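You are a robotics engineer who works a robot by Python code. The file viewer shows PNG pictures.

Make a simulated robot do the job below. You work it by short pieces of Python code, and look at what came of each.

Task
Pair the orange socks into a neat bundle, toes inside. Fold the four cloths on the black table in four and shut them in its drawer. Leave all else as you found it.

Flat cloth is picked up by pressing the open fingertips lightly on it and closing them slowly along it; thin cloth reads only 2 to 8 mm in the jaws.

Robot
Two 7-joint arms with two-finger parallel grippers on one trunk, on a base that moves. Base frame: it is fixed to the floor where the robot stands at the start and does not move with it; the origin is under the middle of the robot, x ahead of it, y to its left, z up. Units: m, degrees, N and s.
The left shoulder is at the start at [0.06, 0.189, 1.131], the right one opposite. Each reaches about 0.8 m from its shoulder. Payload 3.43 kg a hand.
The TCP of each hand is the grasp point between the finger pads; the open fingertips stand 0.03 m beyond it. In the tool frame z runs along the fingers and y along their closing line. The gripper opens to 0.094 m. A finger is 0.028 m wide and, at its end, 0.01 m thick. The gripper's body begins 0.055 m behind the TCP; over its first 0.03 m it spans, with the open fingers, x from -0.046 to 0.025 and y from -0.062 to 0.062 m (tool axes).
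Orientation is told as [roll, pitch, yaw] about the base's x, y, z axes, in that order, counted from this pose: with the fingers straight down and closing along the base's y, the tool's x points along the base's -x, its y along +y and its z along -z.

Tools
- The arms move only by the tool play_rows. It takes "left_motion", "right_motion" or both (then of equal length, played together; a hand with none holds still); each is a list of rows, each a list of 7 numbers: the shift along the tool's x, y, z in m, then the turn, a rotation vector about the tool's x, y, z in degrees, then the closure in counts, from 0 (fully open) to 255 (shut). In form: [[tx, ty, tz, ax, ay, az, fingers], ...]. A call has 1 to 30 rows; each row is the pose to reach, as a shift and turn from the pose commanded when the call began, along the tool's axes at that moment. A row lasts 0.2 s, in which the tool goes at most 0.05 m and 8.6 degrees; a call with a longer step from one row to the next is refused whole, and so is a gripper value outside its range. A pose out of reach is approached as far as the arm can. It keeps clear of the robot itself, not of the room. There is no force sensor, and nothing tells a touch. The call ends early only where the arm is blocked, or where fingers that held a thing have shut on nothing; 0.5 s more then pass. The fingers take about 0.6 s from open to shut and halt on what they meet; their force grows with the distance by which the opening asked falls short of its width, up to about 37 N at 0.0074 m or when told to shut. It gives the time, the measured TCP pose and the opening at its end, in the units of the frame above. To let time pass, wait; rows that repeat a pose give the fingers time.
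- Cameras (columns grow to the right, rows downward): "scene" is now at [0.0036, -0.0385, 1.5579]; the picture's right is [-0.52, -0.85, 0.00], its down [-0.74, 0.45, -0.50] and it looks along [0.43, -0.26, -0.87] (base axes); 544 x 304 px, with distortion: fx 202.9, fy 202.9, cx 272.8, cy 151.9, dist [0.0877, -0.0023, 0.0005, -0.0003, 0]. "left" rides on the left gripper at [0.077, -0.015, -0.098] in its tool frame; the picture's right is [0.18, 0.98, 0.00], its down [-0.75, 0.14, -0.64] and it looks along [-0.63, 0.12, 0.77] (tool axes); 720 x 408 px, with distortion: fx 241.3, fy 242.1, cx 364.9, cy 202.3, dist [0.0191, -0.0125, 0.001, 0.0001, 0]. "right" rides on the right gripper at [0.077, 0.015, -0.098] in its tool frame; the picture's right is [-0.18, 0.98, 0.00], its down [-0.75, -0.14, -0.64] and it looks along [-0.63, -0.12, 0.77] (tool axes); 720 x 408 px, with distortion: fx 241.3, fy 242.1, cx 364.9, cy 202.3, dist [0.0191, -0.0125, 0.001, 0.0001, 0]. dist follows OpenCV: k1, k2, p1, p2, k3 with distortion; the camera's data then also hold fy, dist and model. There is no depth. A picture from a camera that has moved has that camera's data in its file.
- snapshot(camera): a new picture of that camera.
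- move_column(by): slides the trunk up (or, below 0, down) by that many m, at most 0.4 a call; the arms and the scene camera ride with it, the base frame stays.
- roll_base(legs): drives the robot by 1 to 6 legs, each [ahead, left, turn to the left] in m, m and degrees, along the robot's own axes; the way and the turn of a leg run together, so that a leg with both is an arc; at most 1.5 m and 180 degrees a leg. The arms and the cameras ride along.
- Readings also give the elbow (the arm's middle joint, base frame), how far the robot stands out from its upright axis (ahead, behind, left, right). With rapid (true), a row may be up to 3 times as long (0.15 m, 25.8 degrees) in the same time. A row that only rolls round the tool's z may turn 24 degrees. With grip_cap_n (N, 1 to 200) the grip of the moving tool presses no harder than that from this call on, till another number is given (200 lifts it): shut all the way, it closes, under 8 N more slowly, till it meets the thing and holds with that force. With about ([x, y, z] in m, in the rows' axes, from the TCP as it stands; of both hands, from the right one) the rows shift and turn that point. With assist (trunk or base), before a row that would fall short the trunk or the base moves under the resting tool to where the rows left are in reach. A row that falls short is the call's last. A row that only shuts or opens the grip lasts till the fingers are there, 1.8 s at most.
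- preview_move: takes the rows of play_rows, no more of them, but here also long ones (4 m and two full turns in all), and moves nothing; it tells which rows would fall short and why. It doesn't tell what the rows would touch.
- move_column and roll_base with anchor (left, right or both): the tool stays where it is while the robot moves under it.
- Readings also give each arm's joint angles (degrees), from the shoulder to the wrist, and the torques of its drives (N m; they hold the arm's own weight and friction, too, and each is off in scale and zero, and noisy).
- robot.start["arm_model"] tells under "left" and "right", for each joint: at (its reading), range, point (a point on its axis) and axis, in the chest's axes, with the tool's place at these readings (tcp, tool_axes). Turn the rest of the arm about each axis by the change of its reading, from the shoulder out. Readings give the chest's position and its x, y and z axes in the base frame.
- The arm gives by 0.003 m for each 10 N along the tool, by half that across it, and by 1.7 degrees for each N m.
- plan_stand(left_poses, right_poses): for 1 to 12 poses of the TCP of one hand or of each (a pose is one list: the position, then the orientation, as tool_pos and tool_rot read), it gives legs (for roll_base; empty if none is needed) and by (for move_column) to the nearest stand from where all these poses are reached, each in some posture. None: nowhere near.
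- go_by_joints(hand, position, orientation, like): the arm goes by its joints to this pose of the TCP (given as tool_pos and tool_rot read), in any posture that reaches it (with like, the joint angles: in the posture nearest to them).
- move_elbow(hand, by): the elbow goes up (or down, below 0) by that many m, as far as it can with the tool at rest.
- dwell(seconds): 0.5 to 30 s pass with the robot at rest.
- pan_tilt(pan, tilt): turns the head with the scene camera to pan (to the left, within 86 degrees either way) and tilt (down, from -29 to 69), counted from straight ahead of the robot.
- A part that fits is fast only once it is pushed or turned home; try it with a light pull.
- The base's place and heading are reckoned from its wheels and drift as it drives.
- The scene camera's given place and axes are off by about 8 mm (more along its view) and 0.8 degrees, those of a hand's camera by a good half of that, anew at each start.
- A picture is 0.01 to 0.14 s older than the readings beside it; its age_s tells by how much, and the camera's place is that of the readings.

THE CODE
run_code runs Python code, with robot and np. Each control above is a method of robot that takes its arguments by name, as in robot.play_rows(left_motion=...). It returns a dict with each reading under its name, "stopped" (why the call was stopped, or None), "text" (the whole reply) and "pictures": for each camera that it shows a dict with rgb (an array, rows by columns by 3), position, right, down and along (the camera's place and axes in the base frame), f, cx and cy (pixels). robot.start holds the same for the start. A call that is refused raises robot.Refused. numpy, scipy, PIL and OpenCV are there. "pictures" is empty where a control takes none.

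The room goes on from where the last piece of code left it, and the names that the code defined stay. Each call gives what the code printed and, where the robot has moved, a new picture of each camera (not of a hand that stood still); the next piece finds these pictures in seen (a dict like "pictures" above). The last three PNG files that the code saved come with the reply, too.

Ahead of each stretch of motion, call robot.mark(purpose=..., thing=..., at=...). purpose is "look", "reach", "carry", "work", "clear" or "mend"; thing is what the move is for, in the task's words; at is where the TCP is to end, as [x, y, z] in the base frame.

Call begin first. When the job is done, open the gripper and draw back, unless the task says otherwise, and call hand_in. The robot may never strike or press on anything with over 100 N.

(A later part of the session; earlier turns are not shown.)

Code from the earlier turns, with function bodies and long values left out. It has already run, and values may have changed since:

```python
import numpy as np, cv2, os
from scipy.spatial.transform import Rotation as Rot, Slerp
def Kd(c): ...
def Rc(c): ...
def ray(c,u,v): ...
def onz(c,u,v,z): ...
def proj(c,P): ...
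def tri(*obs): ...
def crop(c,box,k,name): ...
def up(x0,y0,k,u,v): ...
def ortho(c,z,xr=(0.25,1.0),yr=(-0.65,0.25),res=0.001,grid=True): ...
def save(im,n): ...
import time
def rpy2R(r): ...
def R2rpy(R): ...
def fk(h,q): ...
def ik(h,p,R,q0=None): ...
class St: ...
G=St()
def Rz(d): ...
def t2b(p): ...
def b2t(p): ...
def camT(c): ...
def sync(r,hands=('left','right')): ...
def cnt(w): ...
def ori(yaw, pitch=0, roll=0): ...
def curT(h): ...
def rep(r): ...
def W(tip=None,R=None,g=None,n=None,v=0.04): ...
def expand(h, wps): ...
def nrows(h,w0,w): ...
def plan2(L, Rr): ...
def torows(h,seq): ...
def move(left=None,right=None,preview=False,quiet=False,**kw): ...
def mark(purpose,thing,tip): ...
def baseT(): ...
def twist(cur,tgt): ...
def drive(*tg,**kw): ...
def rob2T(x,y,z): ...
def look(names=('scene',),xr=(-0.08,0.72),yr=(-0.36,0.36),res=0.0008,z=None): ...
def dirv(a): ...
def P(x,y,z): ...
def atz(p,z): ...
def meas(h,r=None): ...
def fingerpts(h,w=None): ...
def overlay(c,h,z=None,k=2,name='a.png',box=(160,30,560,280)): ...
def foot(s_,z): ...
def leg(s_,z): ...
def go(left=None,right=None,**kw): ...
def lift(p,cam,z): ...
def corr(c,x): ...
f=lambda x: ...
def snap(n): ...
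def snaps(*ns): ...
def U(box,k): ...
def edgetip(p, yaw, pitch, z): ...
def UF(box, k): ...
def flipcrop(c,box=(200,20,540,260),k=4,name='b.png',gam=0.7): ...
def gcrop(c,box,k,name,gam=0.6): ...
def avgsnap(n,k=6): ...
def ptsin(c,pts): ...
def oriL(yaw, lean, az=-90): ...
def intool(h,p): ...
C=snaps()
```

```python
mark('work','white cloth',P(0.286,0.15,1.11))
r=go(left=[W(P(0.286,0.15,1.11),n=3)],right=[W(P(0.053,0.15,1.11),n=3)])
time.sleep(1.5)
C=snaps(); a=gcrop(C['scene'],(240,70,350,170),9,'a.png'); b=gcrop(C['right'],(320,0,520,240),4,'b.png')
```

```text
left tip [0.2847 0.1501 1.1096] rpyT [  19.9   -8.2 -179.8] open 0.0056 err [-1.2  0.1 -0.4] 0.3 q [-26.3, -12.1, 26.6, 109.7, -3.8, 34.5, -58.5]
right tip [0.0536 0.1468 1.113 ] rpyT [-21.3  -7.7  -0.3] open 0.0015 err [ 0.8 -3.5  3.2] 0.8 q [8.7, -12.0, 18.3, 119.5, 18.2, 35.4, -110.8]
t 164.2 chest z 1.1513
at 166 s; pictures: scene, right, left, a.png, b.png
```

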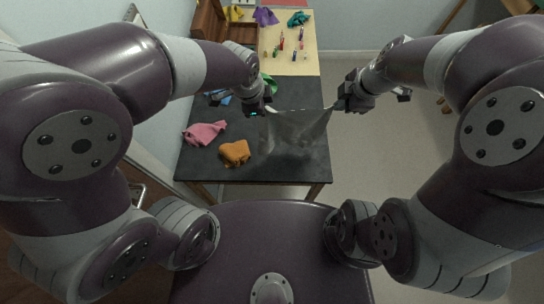

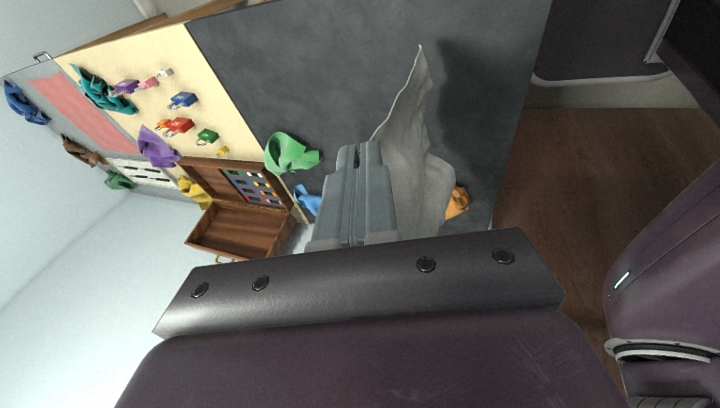

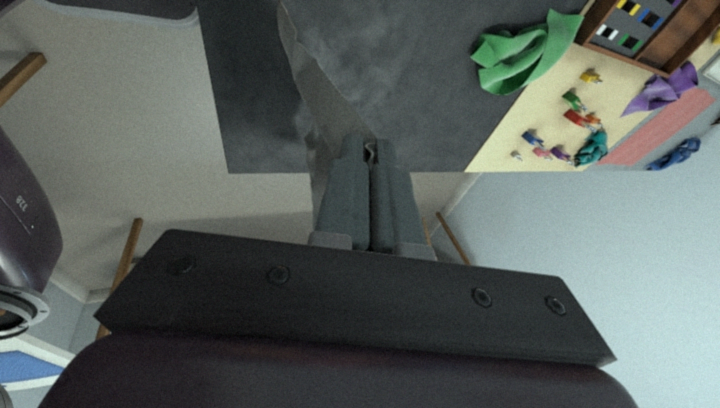

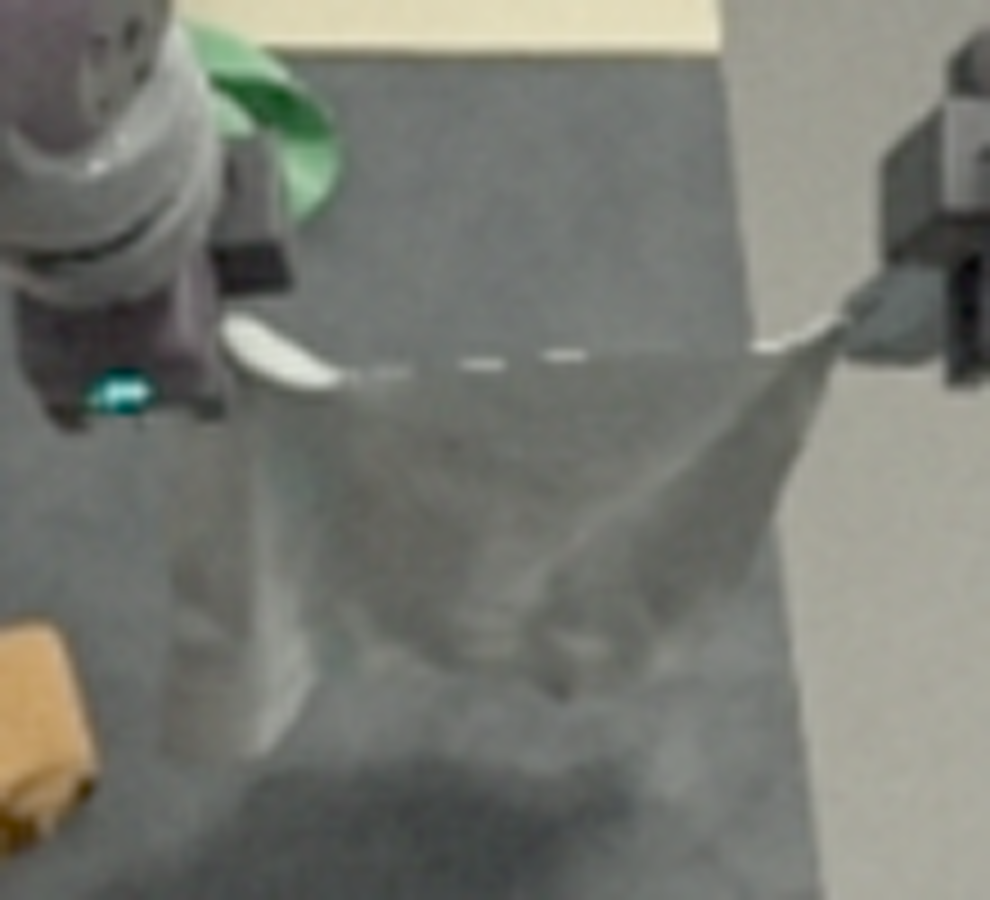

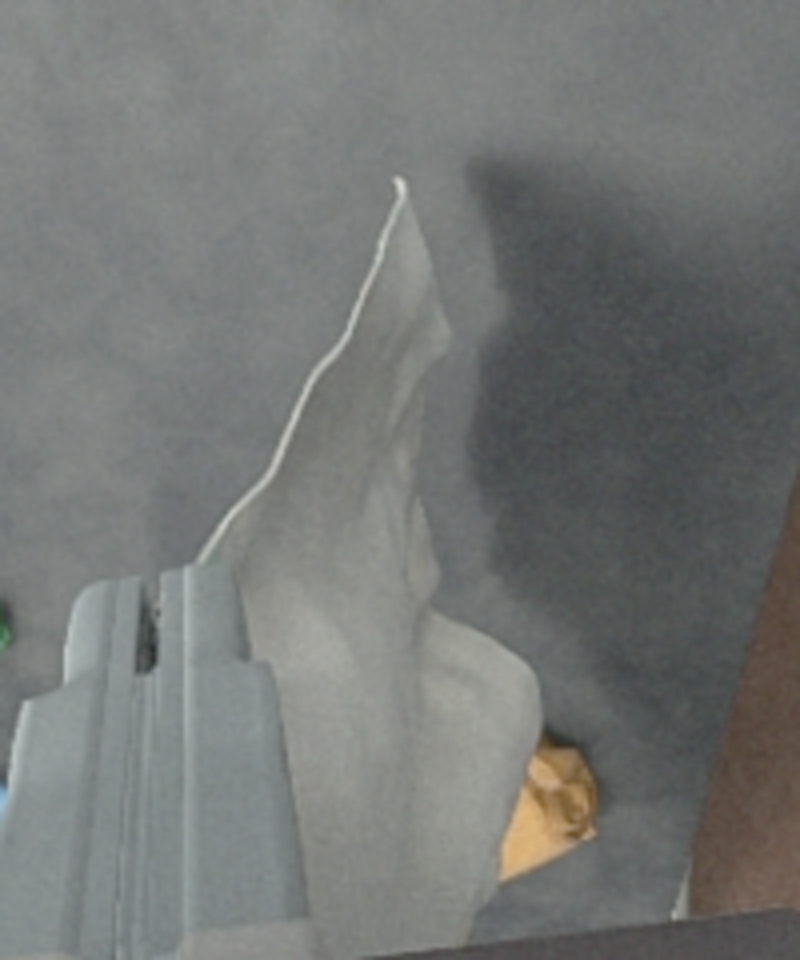

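```python
def resync(hands=('left','right')): sync(G.last,hands)
resync(('right',))
mark('work','white cloth',P(0.29,0.0,0.945))
r=go(left=[W(P(0.29,0.185,1.092),ori(-180,4,15),v=0.02),W(P(0.29,0.15,1.062),v=0.02),W(P(0.29,0.07,0.995),ori(-180,3,5),v=0.02),W(P(0.29,-0.005,0.945),ori(-180,3,0),v=0.02)],
     right=[W(P(0.051,0.185,1.092),ori(0,4,-15),v=0.02),W(P(0.051,0.15,1.062),v=0.02),W(P(0.051,0.07,0.995),ori(0,3,-5),v=0.02),W(P(0.051,-0.005,0.945),ori(0,3,0),v=0.02)])
C=snaps(); a=gcrop(C['scene'],(240,80,350,180),9,'a.png',0.9)
```

```text
left tip [ 0.2889 -0.0054  0.9448] rpyT [   0.3   -2.8 -179.8] open 0.0057 err [-1.2 -0.2 -0.2] 0.4 q [-15.8, 44.6, 15.8, 65.8, 3.3, 52.6, -75.2]
right tip [ 0.0509 -0.0046  0.9445] rpyT [-0.1 -3.1  0.2] open 0.0015 err [-0.1  0.5 -0.5] 0.2 q [2.6, 48.0, 2.8, 80.1, 4.1, 49.2, -96.3]
t 170.0 chest z 1.1512
at 170 s; pictures: scene, right, left, a.png
```

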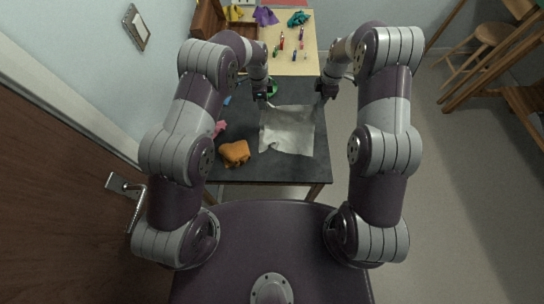

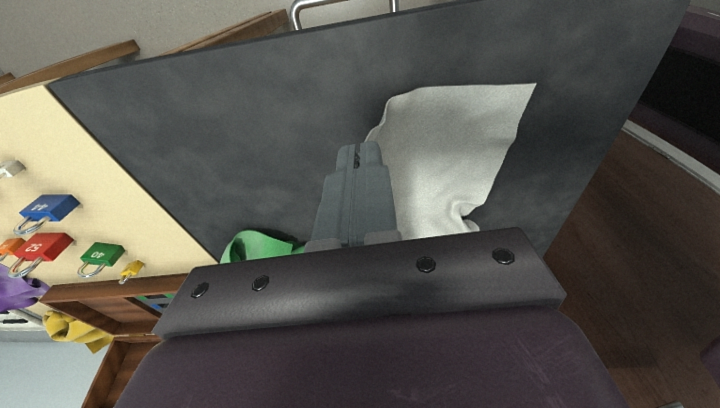

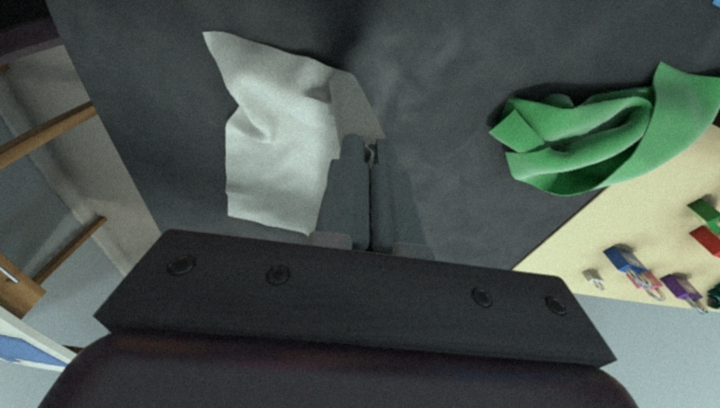

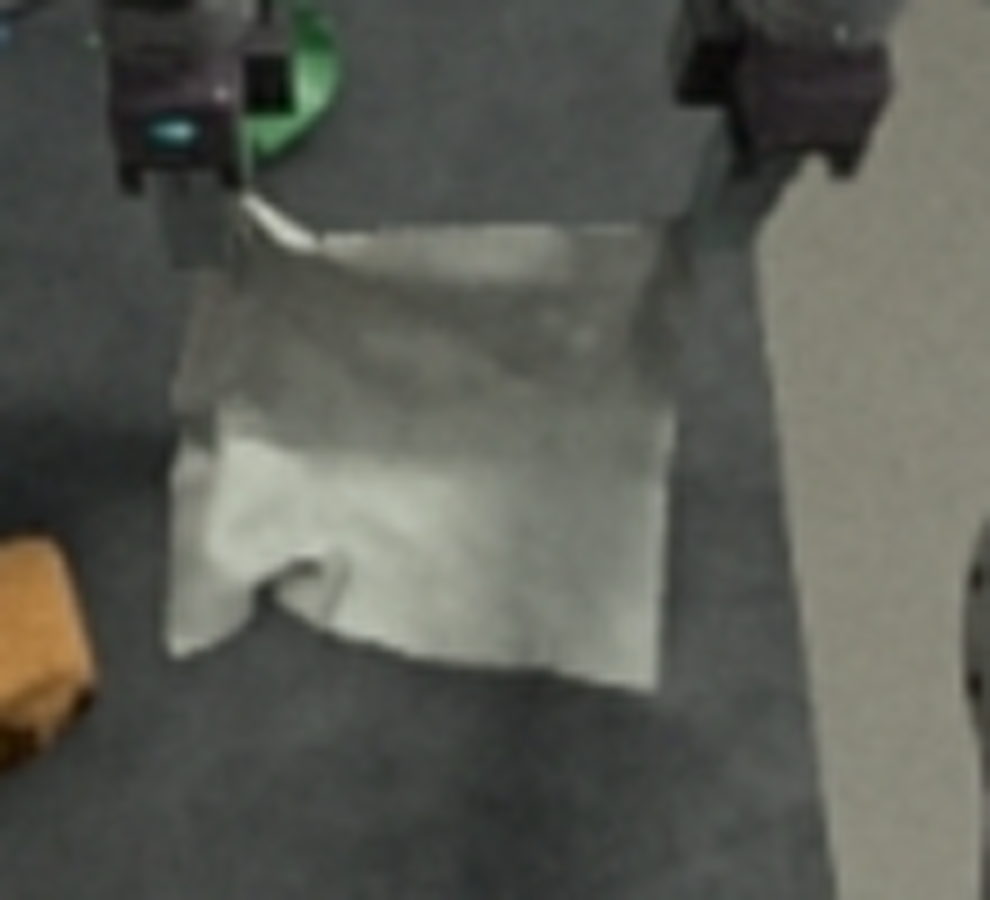

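```python
mark('work','white cloth',P(0.29,-0.075,0.925))
r=go(left=[W(P(0.292,-0.085,0.925),ori(-180,3,17),v=0.015)],right=[W(P(0.049,-0.085,0.925),ori(0,3,-17),v=0.015)])
C=snaps(); a=gcrop(C['scene'],(240,70,350,170),9,'a.png',0.9)
R_=dict(xr=(0.0,0.34),yr=(-0.12,0.18),res=0.0005)
save(np.hstack([ortho(C['left'],0.823,**R_),ortho(C['right'],0.823,**R_)]),'b.png')
```

```text
left tip [ 0.2911 -0.0856  0.9258] rpyT [ 17.1  -2.8 179.9] open 0.0056 err [-1.  -0.5  0.8] 0.2 q [-15.2, 49.4, 17.1, 60.5, -3.4, 35.8, -71.2]
right tip [ 0.0481 -0.0844  0.9245] rpyT [-16.9  -3.1  -0.3] open 0.0015 err [-0.9  0.6 -0.4] 0.3 q [2.7, 52.5, 4.5, 74.9, 7.4, 31.5, -98.5]
t 172.0 chest z 1.1512
at 172 s; pictures: scene, right, left, a.png, b.png
```

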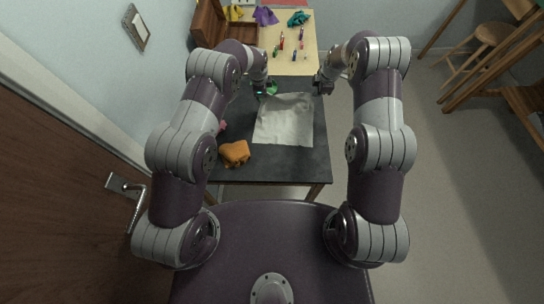

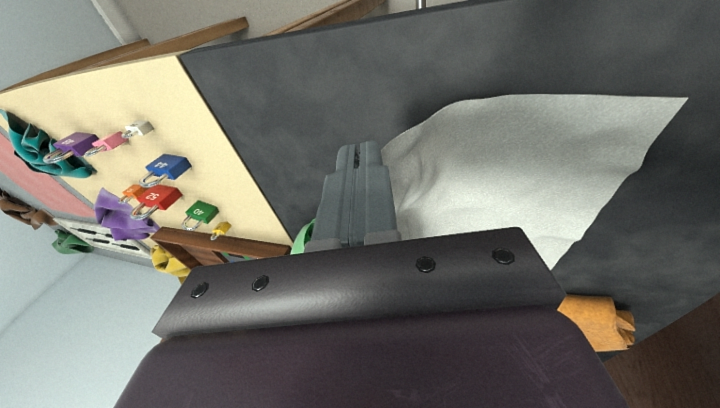

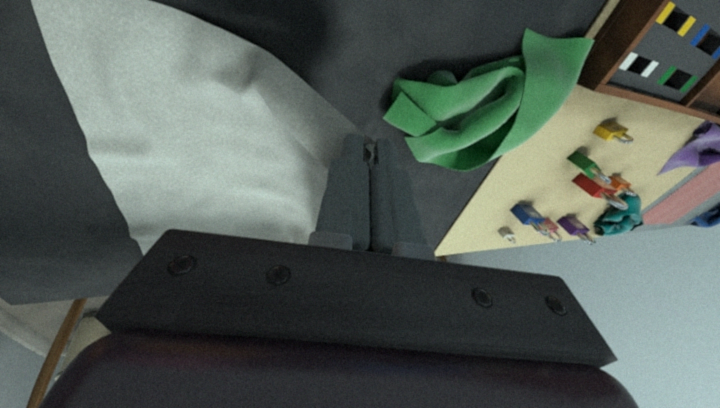

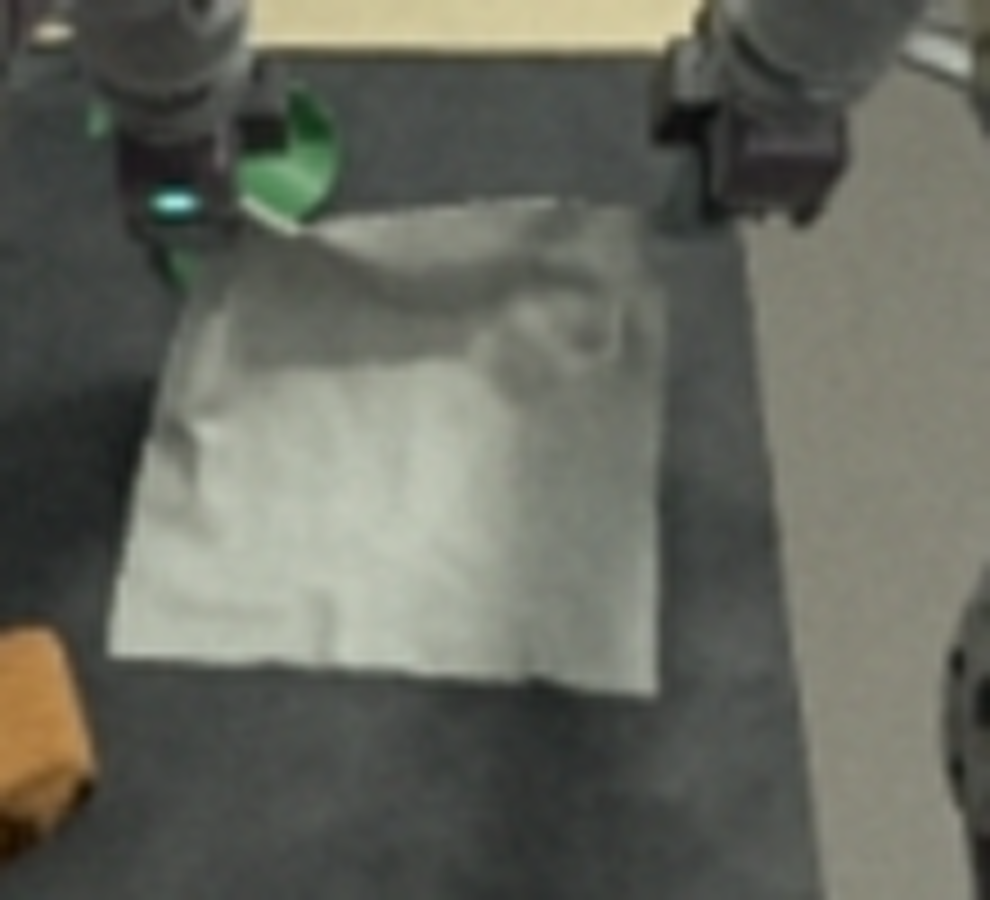

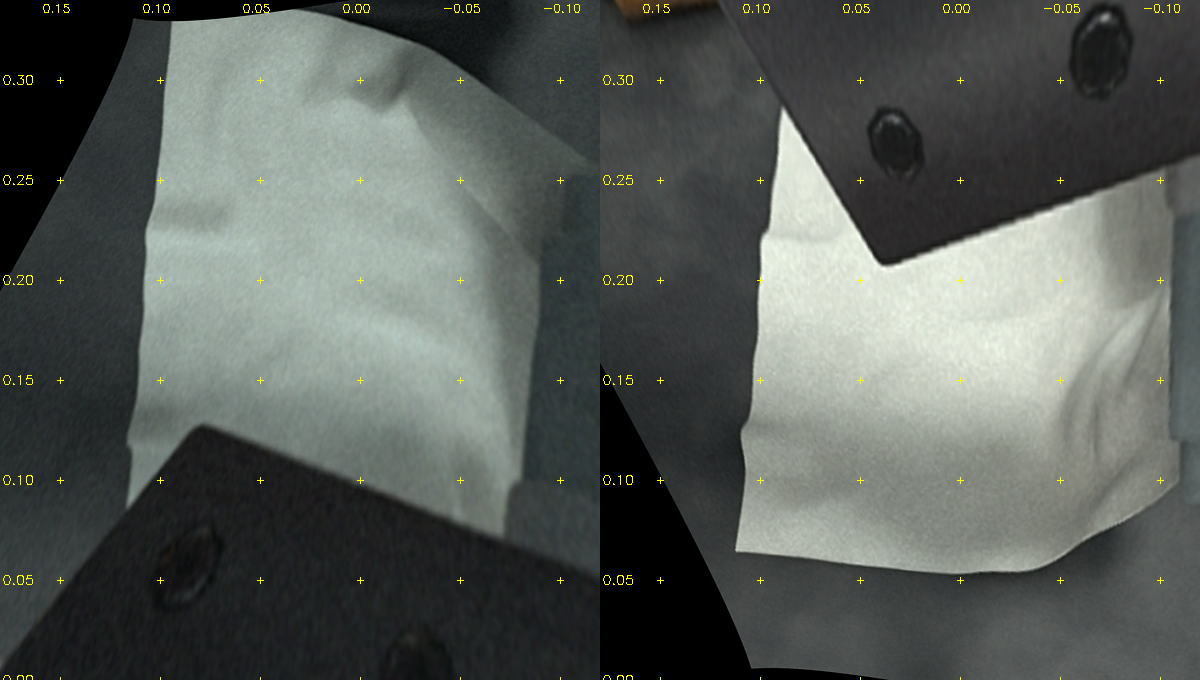

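```python
BL=onz(C['scene'],*a(107,657),0.823); BR=onz(C['scene'],*a(658,694),0.823); print(BL,BR,np.linalg.norm(BL-BR))
mark('work','white cloth',P(0.322,0.075,0.832))
r=go(left=[W(P(0.305,-0.04,0.935),ori(-184,3,18),v=0.02),W(P(0.315,0.02,0.91),ori(-184,3,24),v=0.02),W(P(0.322,0.058,0.868),ori(-184,3,28),v=0.02),W(P(0.323,0.068,0.845),v=0.015)],
     right=[W(P(0.056,-0.02,0.935),ori(-4,3,-20),v=0.02),W(P(0.064,0.04,0.91),ori(-4,3,-28),v=0.02),W(P(0.069,0.078,0.868),ori(-4,3,-35),v=0.02),W(P(0.070,0.088,0.845),v=0.015)])
C=snaps(); a=gcrop(C['scene'],(240,80,350,180),9,'a.png',0.9)
```

```text
[0.33365851 0.09199946 0.823     ] [0.06674012 0.11679965 0.823     ] 0.26806804982477855
left tip [0.3219 0.067  0.8445] rpyT [ 27.7  -2.7 176.1] open 0.0056 err [-1.2 -1.2 -0.5] 0.4 q [-18.2, 1.7, 87.5, 62.1, -76.4, 4.8, 1.0]
right tip [0.0706 0.088  0.8448] rpyT [-34.9  -3.2  -4.1] open 0.0014 err [ 0.5 -0.  -0.1] 0.2 q [-1.3, -5.9, 91.5, 75.8, 0.1, -16.5, -84.5]
t 176.4 chest z 1.1472
at 177 s; pictures: scene, right, left, a.png
```

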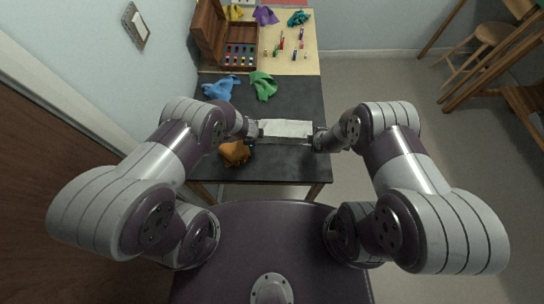

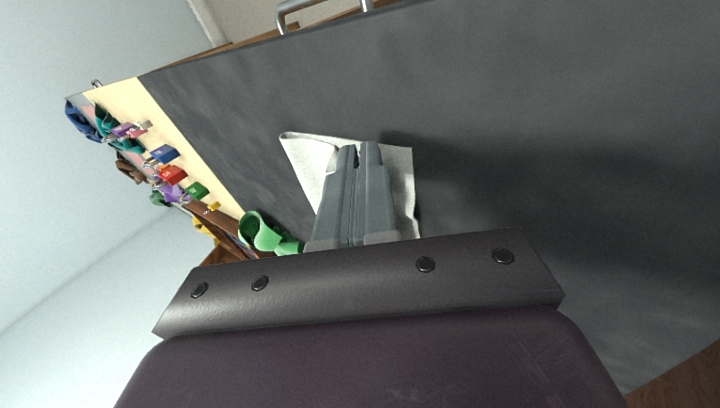

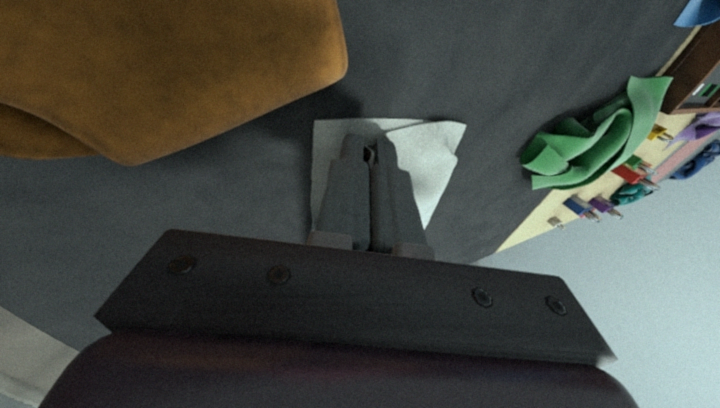

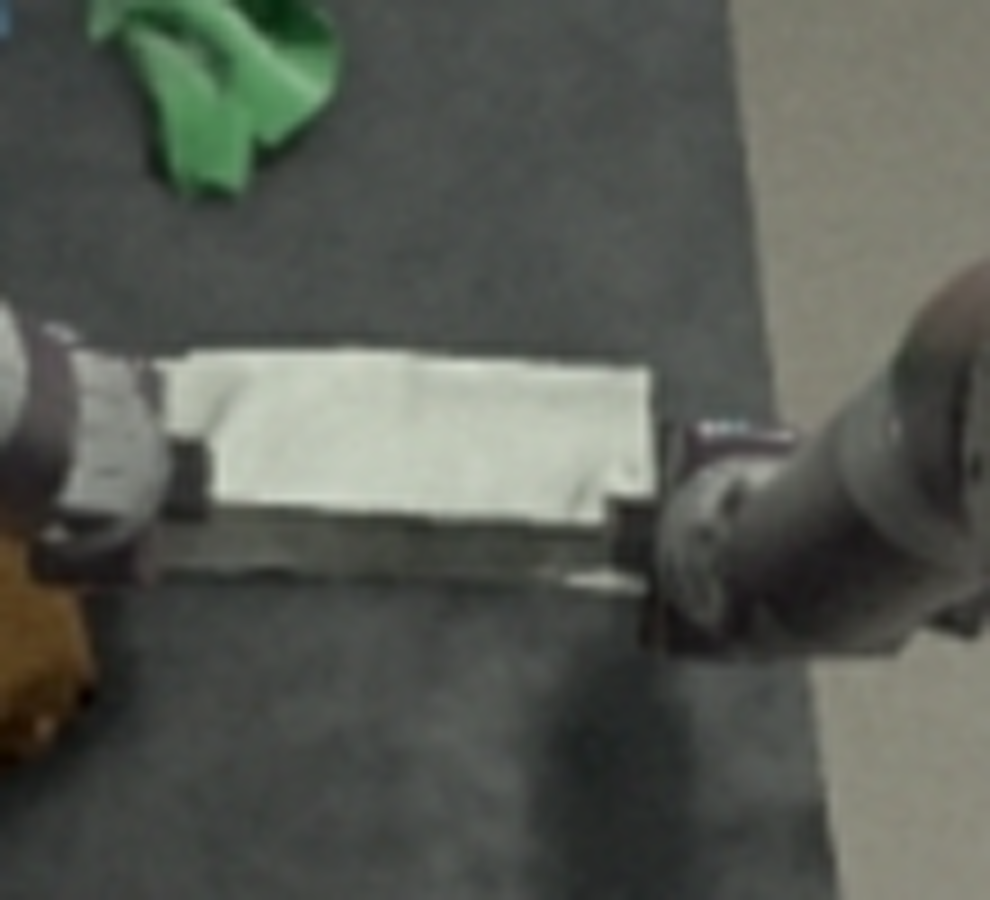

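```python
bl=onz(C['left'],314,120,0.823); br=onz(C['right'],412,147,0.823); print(bl,br)
print('crease',onz(C['left'],467,125,0.828),onz(C['right'],279,134,0.828))
tl=P(bl[0]-0.014,bl[1]-0.016,0.831); tr=P(br[0]+0.006,br[1]-0.013,0.831); print(tl,tr)
mark('work','white cloth',tl)
r=go(left=[W(tl,n=3)],right=[W(tr,n=3)])
C=snaps(); a=gcrop(C['scene'],(240,80,350,180),9,'a.png',0.9); gcrop(C['left'],(280,90,490,250),5,'b.png'); gcrop(C['right'],(260,90,470,250),5,'c.png')
```

```text
[0.33845191 0.09191391 0.823     ] [0.06792363 0.10896487 0.823     ]
crease [ 0.32543078 -0.03583019  0.828     ] [ 0.06160094 -0.01796846  0.828     ]
[0.32445191 0.07591391 0.831     ] [0.07392363 0.09596487 0.831     ]
left tip [0.3235 0.0747 0.8315] rpyT [ 27.8  -2.7 176.1] open 0.0055 err [-1.1 -1.3  0.5] 0.4 q [-18.4, 0.0, 93.9, 57.4, -77.4, 4.9, 2.1]
right tip [0.0737 0.0963 0.8311] rpyT [-34.9  -3.2  -4.1] open 0.0014 err [-0.3  0.3  0.2] 0.2 q [-2.0, -0.4, 87.7, 79.2, 1.1, -21.6, -84.8]
t 177.7 chest z 1.1469
at 178 s; pictures: scene, right, left, a.png, b.png, c.png
```

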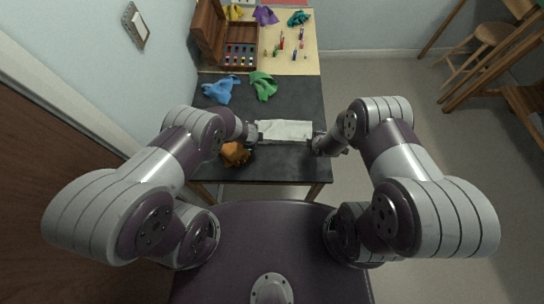

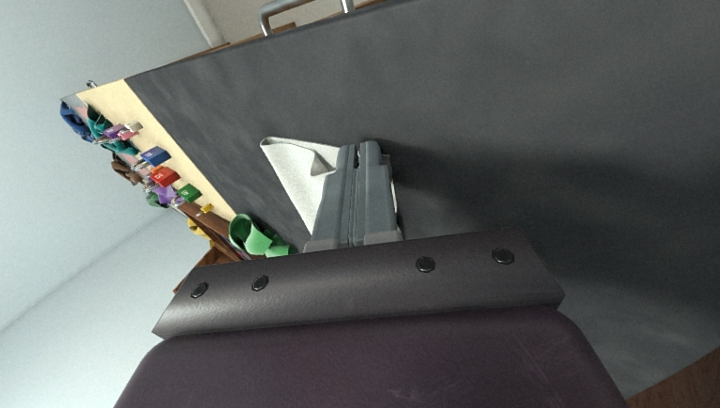

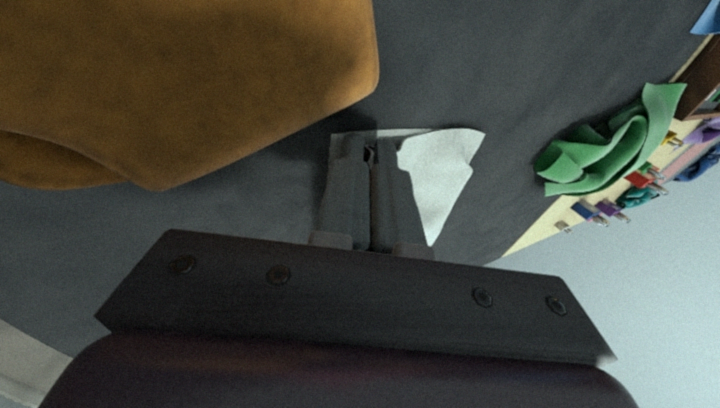

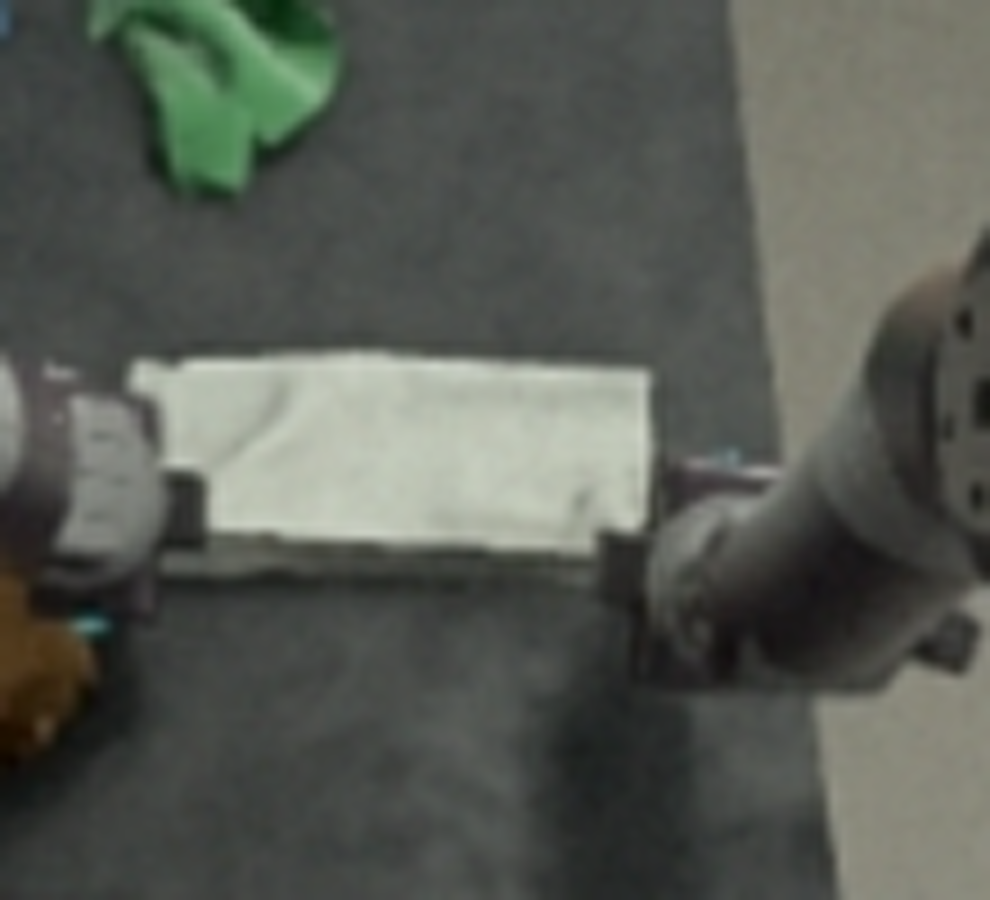

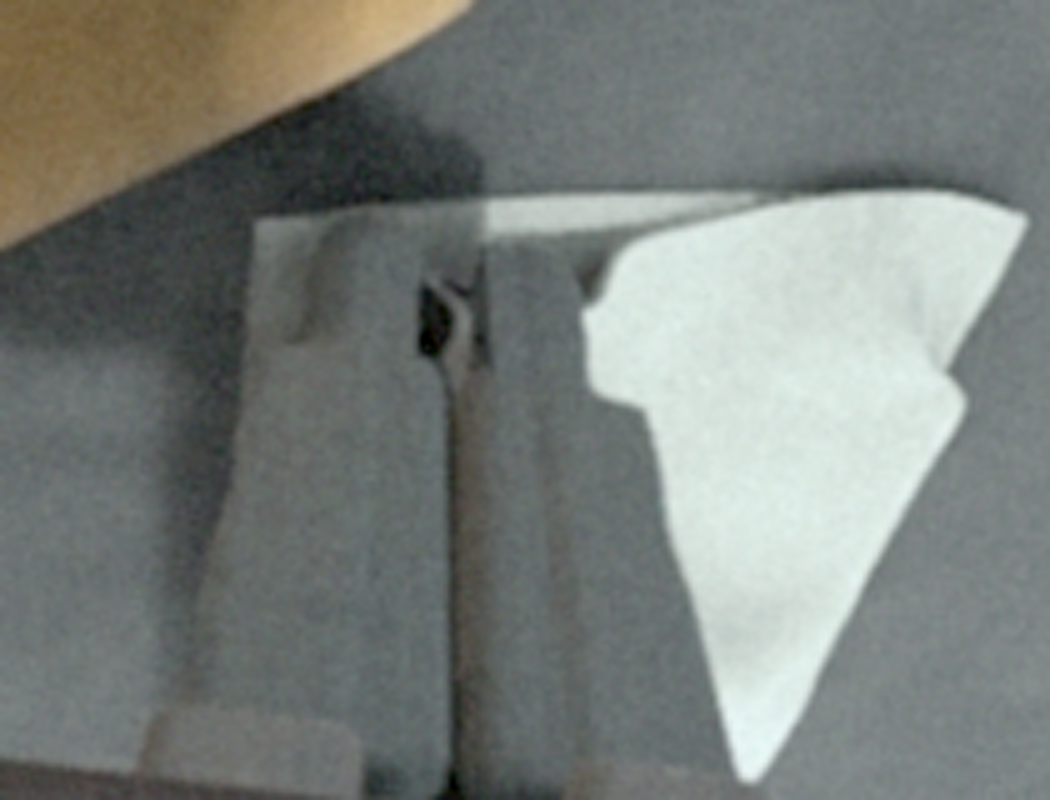

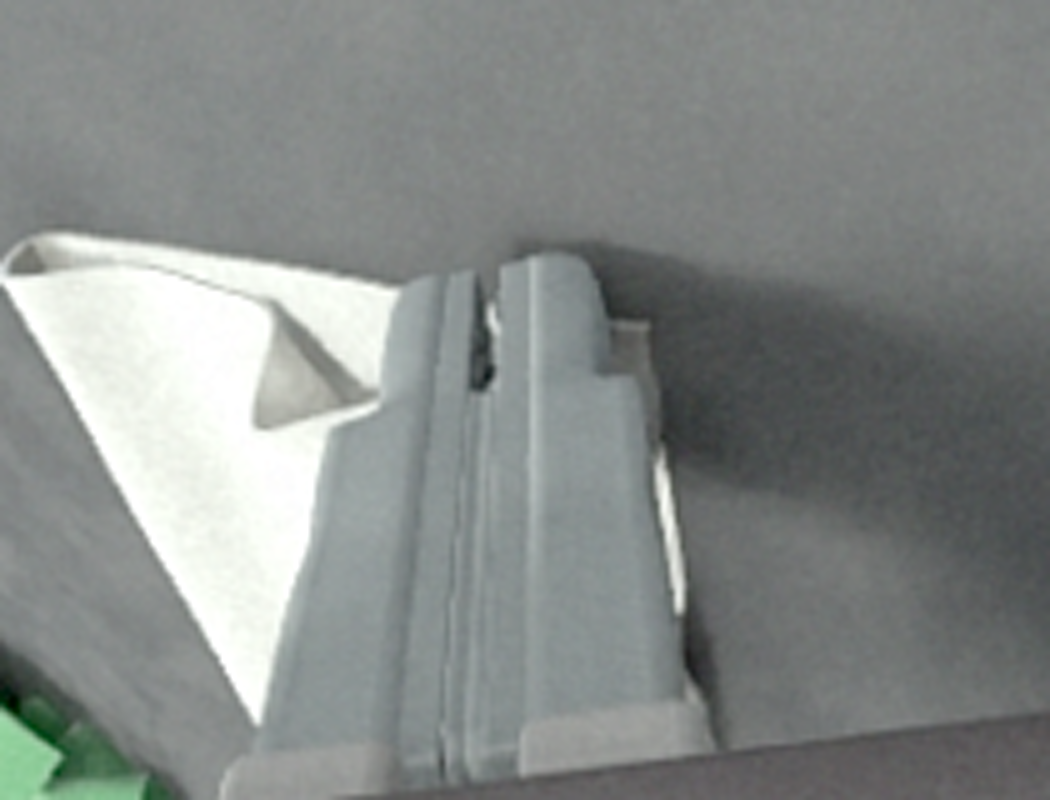

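```python
mark('clear','white cloth',P(0.36,0.1,0.95))
r=go(left=[W(tl+P(0,0.003,0.004),g=0.02,n=2),W(tl+P(0.008,0.016,0.04),v=0.015),W(P(0.38,0.10,0.97),ori(-140,0,8),g=0.05)],
     right=[W(tr+P(0,0.004,0.005),g=0.02,n=2),W(tr+P(-0.012,0.022,0.04),v=0.015),W(P(0.01,0.12,0.95),ori(-45,3,-8),g=0.05)])
C=snaps(); R_=dict(xr=(0.0,0.40),yr=(-0.1,0.18),res=0.0005)
save(np.hstack([ortho(C['left'],0.825,**R_),ortho(C['right'],0.825,**R_),ortho(C['scene'],0.825,**R_)]),'b.png')
```

```text
11 rows; right hand would fall short: row 10, 11 (row 10: the arm can't take that pose from this posture; short by 0.014 m and 6.0 degrees; another posture of the arm reaches the last pose; with assist the robot looks for a place from which the rows are in reach)
Traceback (most recent call last):
  File "code67", line 3, in <module>
    r=go(left=[W(tl+P(0,0.003,0.004),g=0.02,n=2),W(tl+P(0.008,0.016,0.04),v=0.015),W(P(0.38,0.10,0.97),ori(-140,0,8),g=0.05)],
  File "code22", line 12, in go
    print(N,'rows;',pr['text'][:900]); raise RuntimeError('preview failed, nothing moved')
                                       ^^^^^^^^^^^^^^^^^^^^^^^^^^^^^^^^^^^^^^^^^^^^^^^^^^^
RuntimeError: preview failed, nothing moved
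at 178 s; pictures: scene
```

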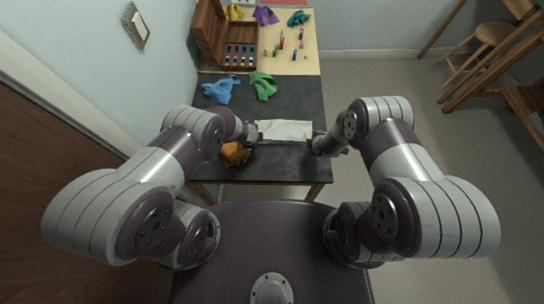

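```python
def chestT(r=None):
    r=r or G.last
    return b2t(r['chest position']), Rz(-G.T[2])@np.array(r['chest axes']).T
def ikT(h,tip,R,q0=None,shift=(0,0,0),dyaw=0):
    cp,cR=chestT(); cp=cp+np.array(shift); cR=Rz(dyaw)@cR
    p=np.array(tip)-0.03*R[:,2]
    q,e,a_=ik(h,cR.T@(p-cp),cR.T@R,G.last[h+'_joint angles'] if q0 is None else q0)
    return q.round(0),round(e*1000,1),round(a_,1)
print(chestT())
def Rdir(z,y):
    z=np.array(z,float); z/=np.linalg.norm(z); y=np.array(y,float); y-=z*(y@z); y/=np.linalg.norm(y)
    return np.stack([np.cross(y,z),y,z],1)
hb=P(-0.022,-0.015,0.722)
for sh in [(0,0,0),(-0.1,0,0),(-0.1,0,-0.08),(0,0,-0.1)]:
  for fw in (20,35):
    Rg=Rot.from_rotvec(dirv(-90)*np.radians(-45)*-1).as_matrix()@ori(-90,fw)
    out=[]
    for du in (0,-0.15,-0.28):
        out.append(ikT('right',hb+P(du,0,0)+0.022*Rg[:,2],Rg,q0=[10,40,60,40,-110,-60,0],shift=sh))
    print(sh,fw,Rg[:,2].round(2),*out,sep='\n   ')
```

```text
(array([0.25675779, 0.54441823, 1.1469    ]), array([[-1.35880748e-02,  9.99871619e-01, -2.54922694e-04],
       [-9.99871619e-01, -1.35880748e-02, -1.07005347e-03],
       [-1.10000000e-03,  2.00000000e-04,  1.00000000e+00]]))
(0, 0, 0)
   20
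   [ 0.66 -0.34 -0.66]
   (array([  27.,   91.,   19.,   31., -119.,  -59.,  117.]), np.float64(0.0), np.float64(0.0))
   (array([  40.,  117.,  -12.,   20., -131.,  -71.,  127.]), np.float64(23.9), np.float64(6.8))
   (array([  48.,  114.,  -12.,   20., -134.,  -66.,  124.]), np.float64(67.1), np.float64(18.6))
(0, 0, 0)
   35
   [ 0.58 -0.57 -0.58]
   (array([ 28.,  81.,  34.,  39., -94., -52.,  93.]), np.float64(0.0), np.float64(0.0))
   (array([  43.,  120.,  -12.,   20., -119.,  -67.,  119.]), np.float64(6.8), np.float64(1.9))
   (array([  50.,  117.,  -12.,   20., -122.,  -62.,  118.]), np.float64(51.6), np.float64(13.8))
(-0.1, 0, 0)
   20
   [ 0.66 -0.34 -0.66]
   (array([  16.,   80.,   31.,   41., -105.,  -50.,  109.]), np.float64(0.0), np.float64(0.0))
   (array([  32.,  105.,    4.,   24., -126.,  -67.,  124.]), np.float64(0.0), np.float64(0.0))
   (array([  42.,  116.,  -12.,   20., -132.,  -70.,  126.]), np.float64(33.0), np.float64(9.4))
(-0.1, 0, 0)
   35
   [ 0.58 -0.57 -0.58]
   (array([ 16.,  73.,  44.,  44., -76., -48.,  83.]), np.float64(0.0), np.float64(0.0))
   (array([  34.,   89.,   25.,   34., -103.,  -56.,  100.]), np.float64(0.0), np.float64(0.0))
   (array([  45.,  119.,  -12.,   20., -120.,  -66.,  119.]), np.float64(16.3), np.float64(4.5))
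(-0.1, 0, -0.08)
   20
   [ 0.66 -0.34 -0.66]
   (array([  16.,   61.,   39.,   52., -105.,  -50.,  110.]), np.float64(0.0), np.float64(0.0))
   (array([  32.,   77.,   24.,   35., -125.,  -65.,  120.]), np.float64(0.0), np.float64(0.0))
   (array([  43.,  109.,  -12.,   20., -133.,  -79.,  131.]), np.float64(17.5), np.float64(5.1))
(-0.1, 0, -0.08)
   35
   [ 0.58 -0.57 -0.58]
   (array([ 16.,  54.,  51.,  55., -77., -47.,  84.]), np.float64(0.0), np.float64(0.0))
   (array([  34.,   67.,   37.,   44., -103.,  -55.,   99.]), np.float64(0.0), np.float64(0.0))
   (array([  45.,  103.,   -1.,   22., -121.,  -72.,  121.]), np.float64(0.0), np.float64(0.0))
(0, 0, -0.1)
   20
   [ 0.66 -0.34 -0.66]
   (array([  27.,   65.,   33.,   44., -119.,  -59.,  117.]), np.float64(0.0), np.float64(0.0))
   (array([  41.,  108.,  -12.,   20., -133.,  -82.,  133.]), np.float64(4.9), np.float64(1.4))
   (array([  49.,  105.,  -12.,   20., -135.,  -76.,  129.]), np.float64(48.9), np.float64(14.2))
(0, 0, -0.1)
   35
   [ 0.58 -0.57 -0.58]
   (array([ 28.,  57.,  44.,  52., -95., -52.,  94.]), np.float64(0.0), np.float64(0.0))
   (array([  43.,   82.,   20.,   32., -117.,  -66.,  113.]), np.float64(0.0), np.float64(0.0))
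   (array([  51.,  108.,  -12.,   20., -124.,  -72.,  125.]), np.float64(30.6), np.float64(8.7))
at 178 s; pictures: none, as the robot has not moved
```

```python
mark('clear','white cloth',P(0.40,0.1,0.97))
r=go(left=[W(tl+P(0,0.003,0.004),g=0.02,n=2),W(tl+P(0.008,0.016,0.04),v=0.015),W(P(0.42,0.10,0.97),ori(-140,0,8),g=0.05)],
     right=[W(tr+P(0,0.004,0.005),g=0.02,n=2),W(tr+P(-0.008,0.022,0.04),oriL(-4,42,-94),v=0.015),W(P(0.045,0.07,0.92),oriL(-60,55,-92),g=0.05)])
C=snaps(); R_=dict(xr=(0.0,0.40),yr=(-0.1,0.18),res=0.0005)
save(np.hstack([ortho(C['left'],0.825,**R_),ortho(C['right'],0.825,**R_),ortho(C['scene'],0.825,**R_)]),'b.png')
```

```text
left tip [0.4189 0.0996 0.9698] rpyT [   8.   -0. -140.] open 0.0505 err [-1.1 -0.4 -0.2] 0.0 q [-6.7, 25.7, 6.6, 114.5, -12.5, 28.2, -31.7]
right tip [0.0445 0.0703 0.9199] rpyT [-37.3 -44.2 -44.7] open 0.0505 err [-0.4  0.4 -0.2] 0.4 q [3.1, -12.2, 88.8, 90.2, -2.1, -42.1, -31.3]
t 181.2 chest z 1.1516
at 181 s; pictures: scene, right, left, b.png
```

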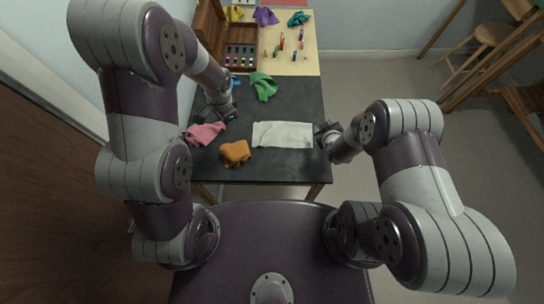

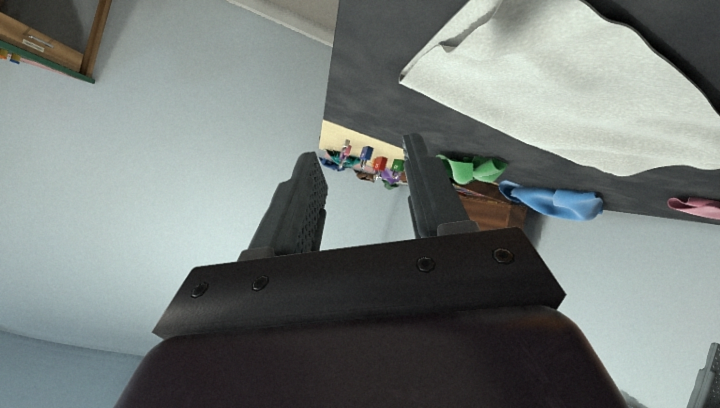

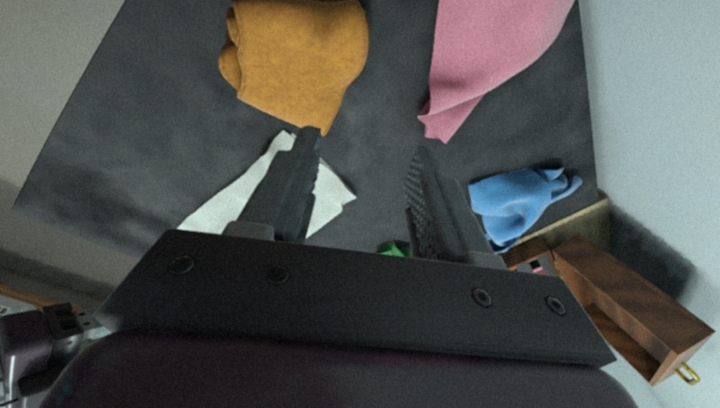

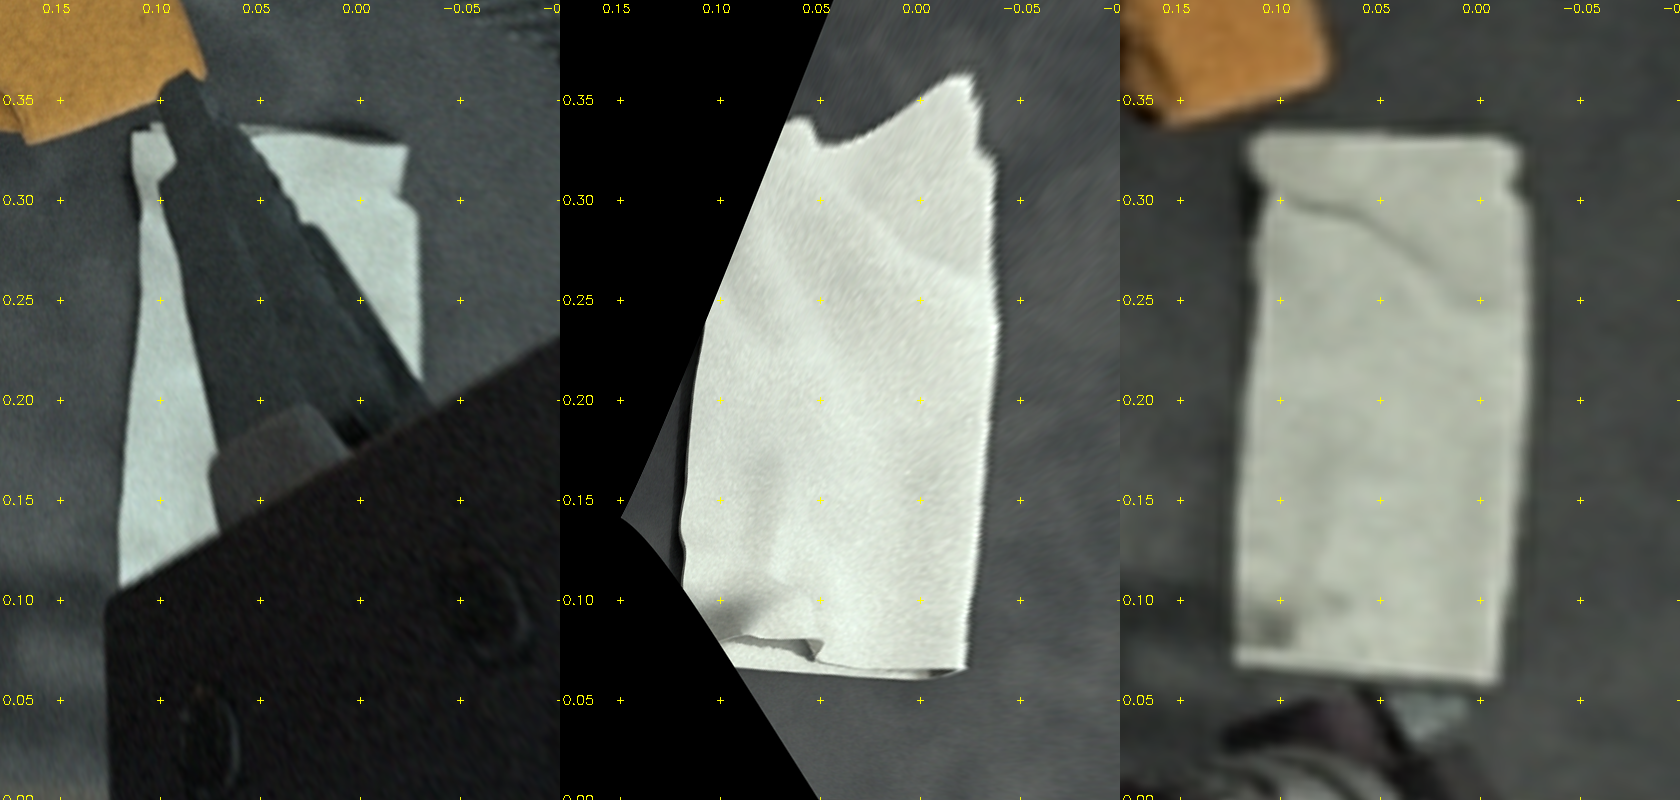

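```python
mark('reach','drawer',hb)
b0=baseT(); r=drive([b0[0]-0.125,b0[1],b0[2]])
r=robot.move_column(by=-0.08); sync(r); rep(r)
def Rdraw(fw,side): return Rot.from_rotvec(dirv(-90)*np.radians(side)).as_matrix()@ori(-90,fw)
Rg=Rdraw(35,45)
pre=hb-0.045*Rg[:,2]
r=go(right=[W(P(-0.10,0.045,0.80),Rdraw(52,20),g=0.05),W(pre,Rg,g=0.04,v=0.03)],left=[W(P(0.36,0.12,0.93),ori(-120,0,5)),W(P(0.40,0.13,0.96),ori(-100,0,0))])
C=snaps(); b=gcrop(C['right'],(200,0,600,260),3,'b.png',0.8)
```

```text
left tip [0.2919 0.0987 0.9701] rpyT [ 8.100e+00  1.000e-01 -1.399e+02] open 0.0505 err [0. 0. 0.] 0.0 q [-6.8, 25.7, 6.6, 114.5, -12.7, 28.2, -31.6]
right tip [-0.0821  0.0686  0.9193] rpyT [-37.3 -44.1 -44.4] open 0.0505 err [0. 0. 0.] 0.0 q [3.1, -12.2, 88.8, 90.2, -2.2, -42.1, -31.5]
t 182.9 chest z 1.1518
base [  0.13    0.541 -90.8  ] stands out [0.49, 0.23, 0.26, 0.26]
left tip [0.2928 0.099  0.8902] rpyT [   8.1    0.  -139.9] open 0.0505 err [0. 0. 0.] 0.0 q [-6.8, 25.6, 6.7, 114.5, -12.7, 28.2, -31.5]
right tip [-0.0813  0.0685  0.8406] rpyT [-37.4 -44.1 -44.3] open 0.0505 err [0. 0. 0.] 0.0 q [3.2, -12.2, 88.7, 90.2, -2.2, -42.0, -31.5]
t 184.4 chest z 1.0719
left tip [0.3999 0.1292 0.9598] rpyT [ 1.000e-01  0.000e+00 -1.001e+02] open 0.0505 err [-0.2 -0.7 -0.2] 0.1 q [13.7, 18.5, 3.2, 112.1, -0.1, 46.2, -23.1]
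right tip [-0.0475  0.0109  0.7467] rpyT [  50.8  -24.  -116.1] open 0.0395 err [ 0.5  0.  -1.4] 0.3 q [19.5, 44.0, 50.7, 71.9, -75.2, -50.3, 75.8]
t 187.5 chest z 1.072
at 188 s; pictures: scene, right, left, b.png
```

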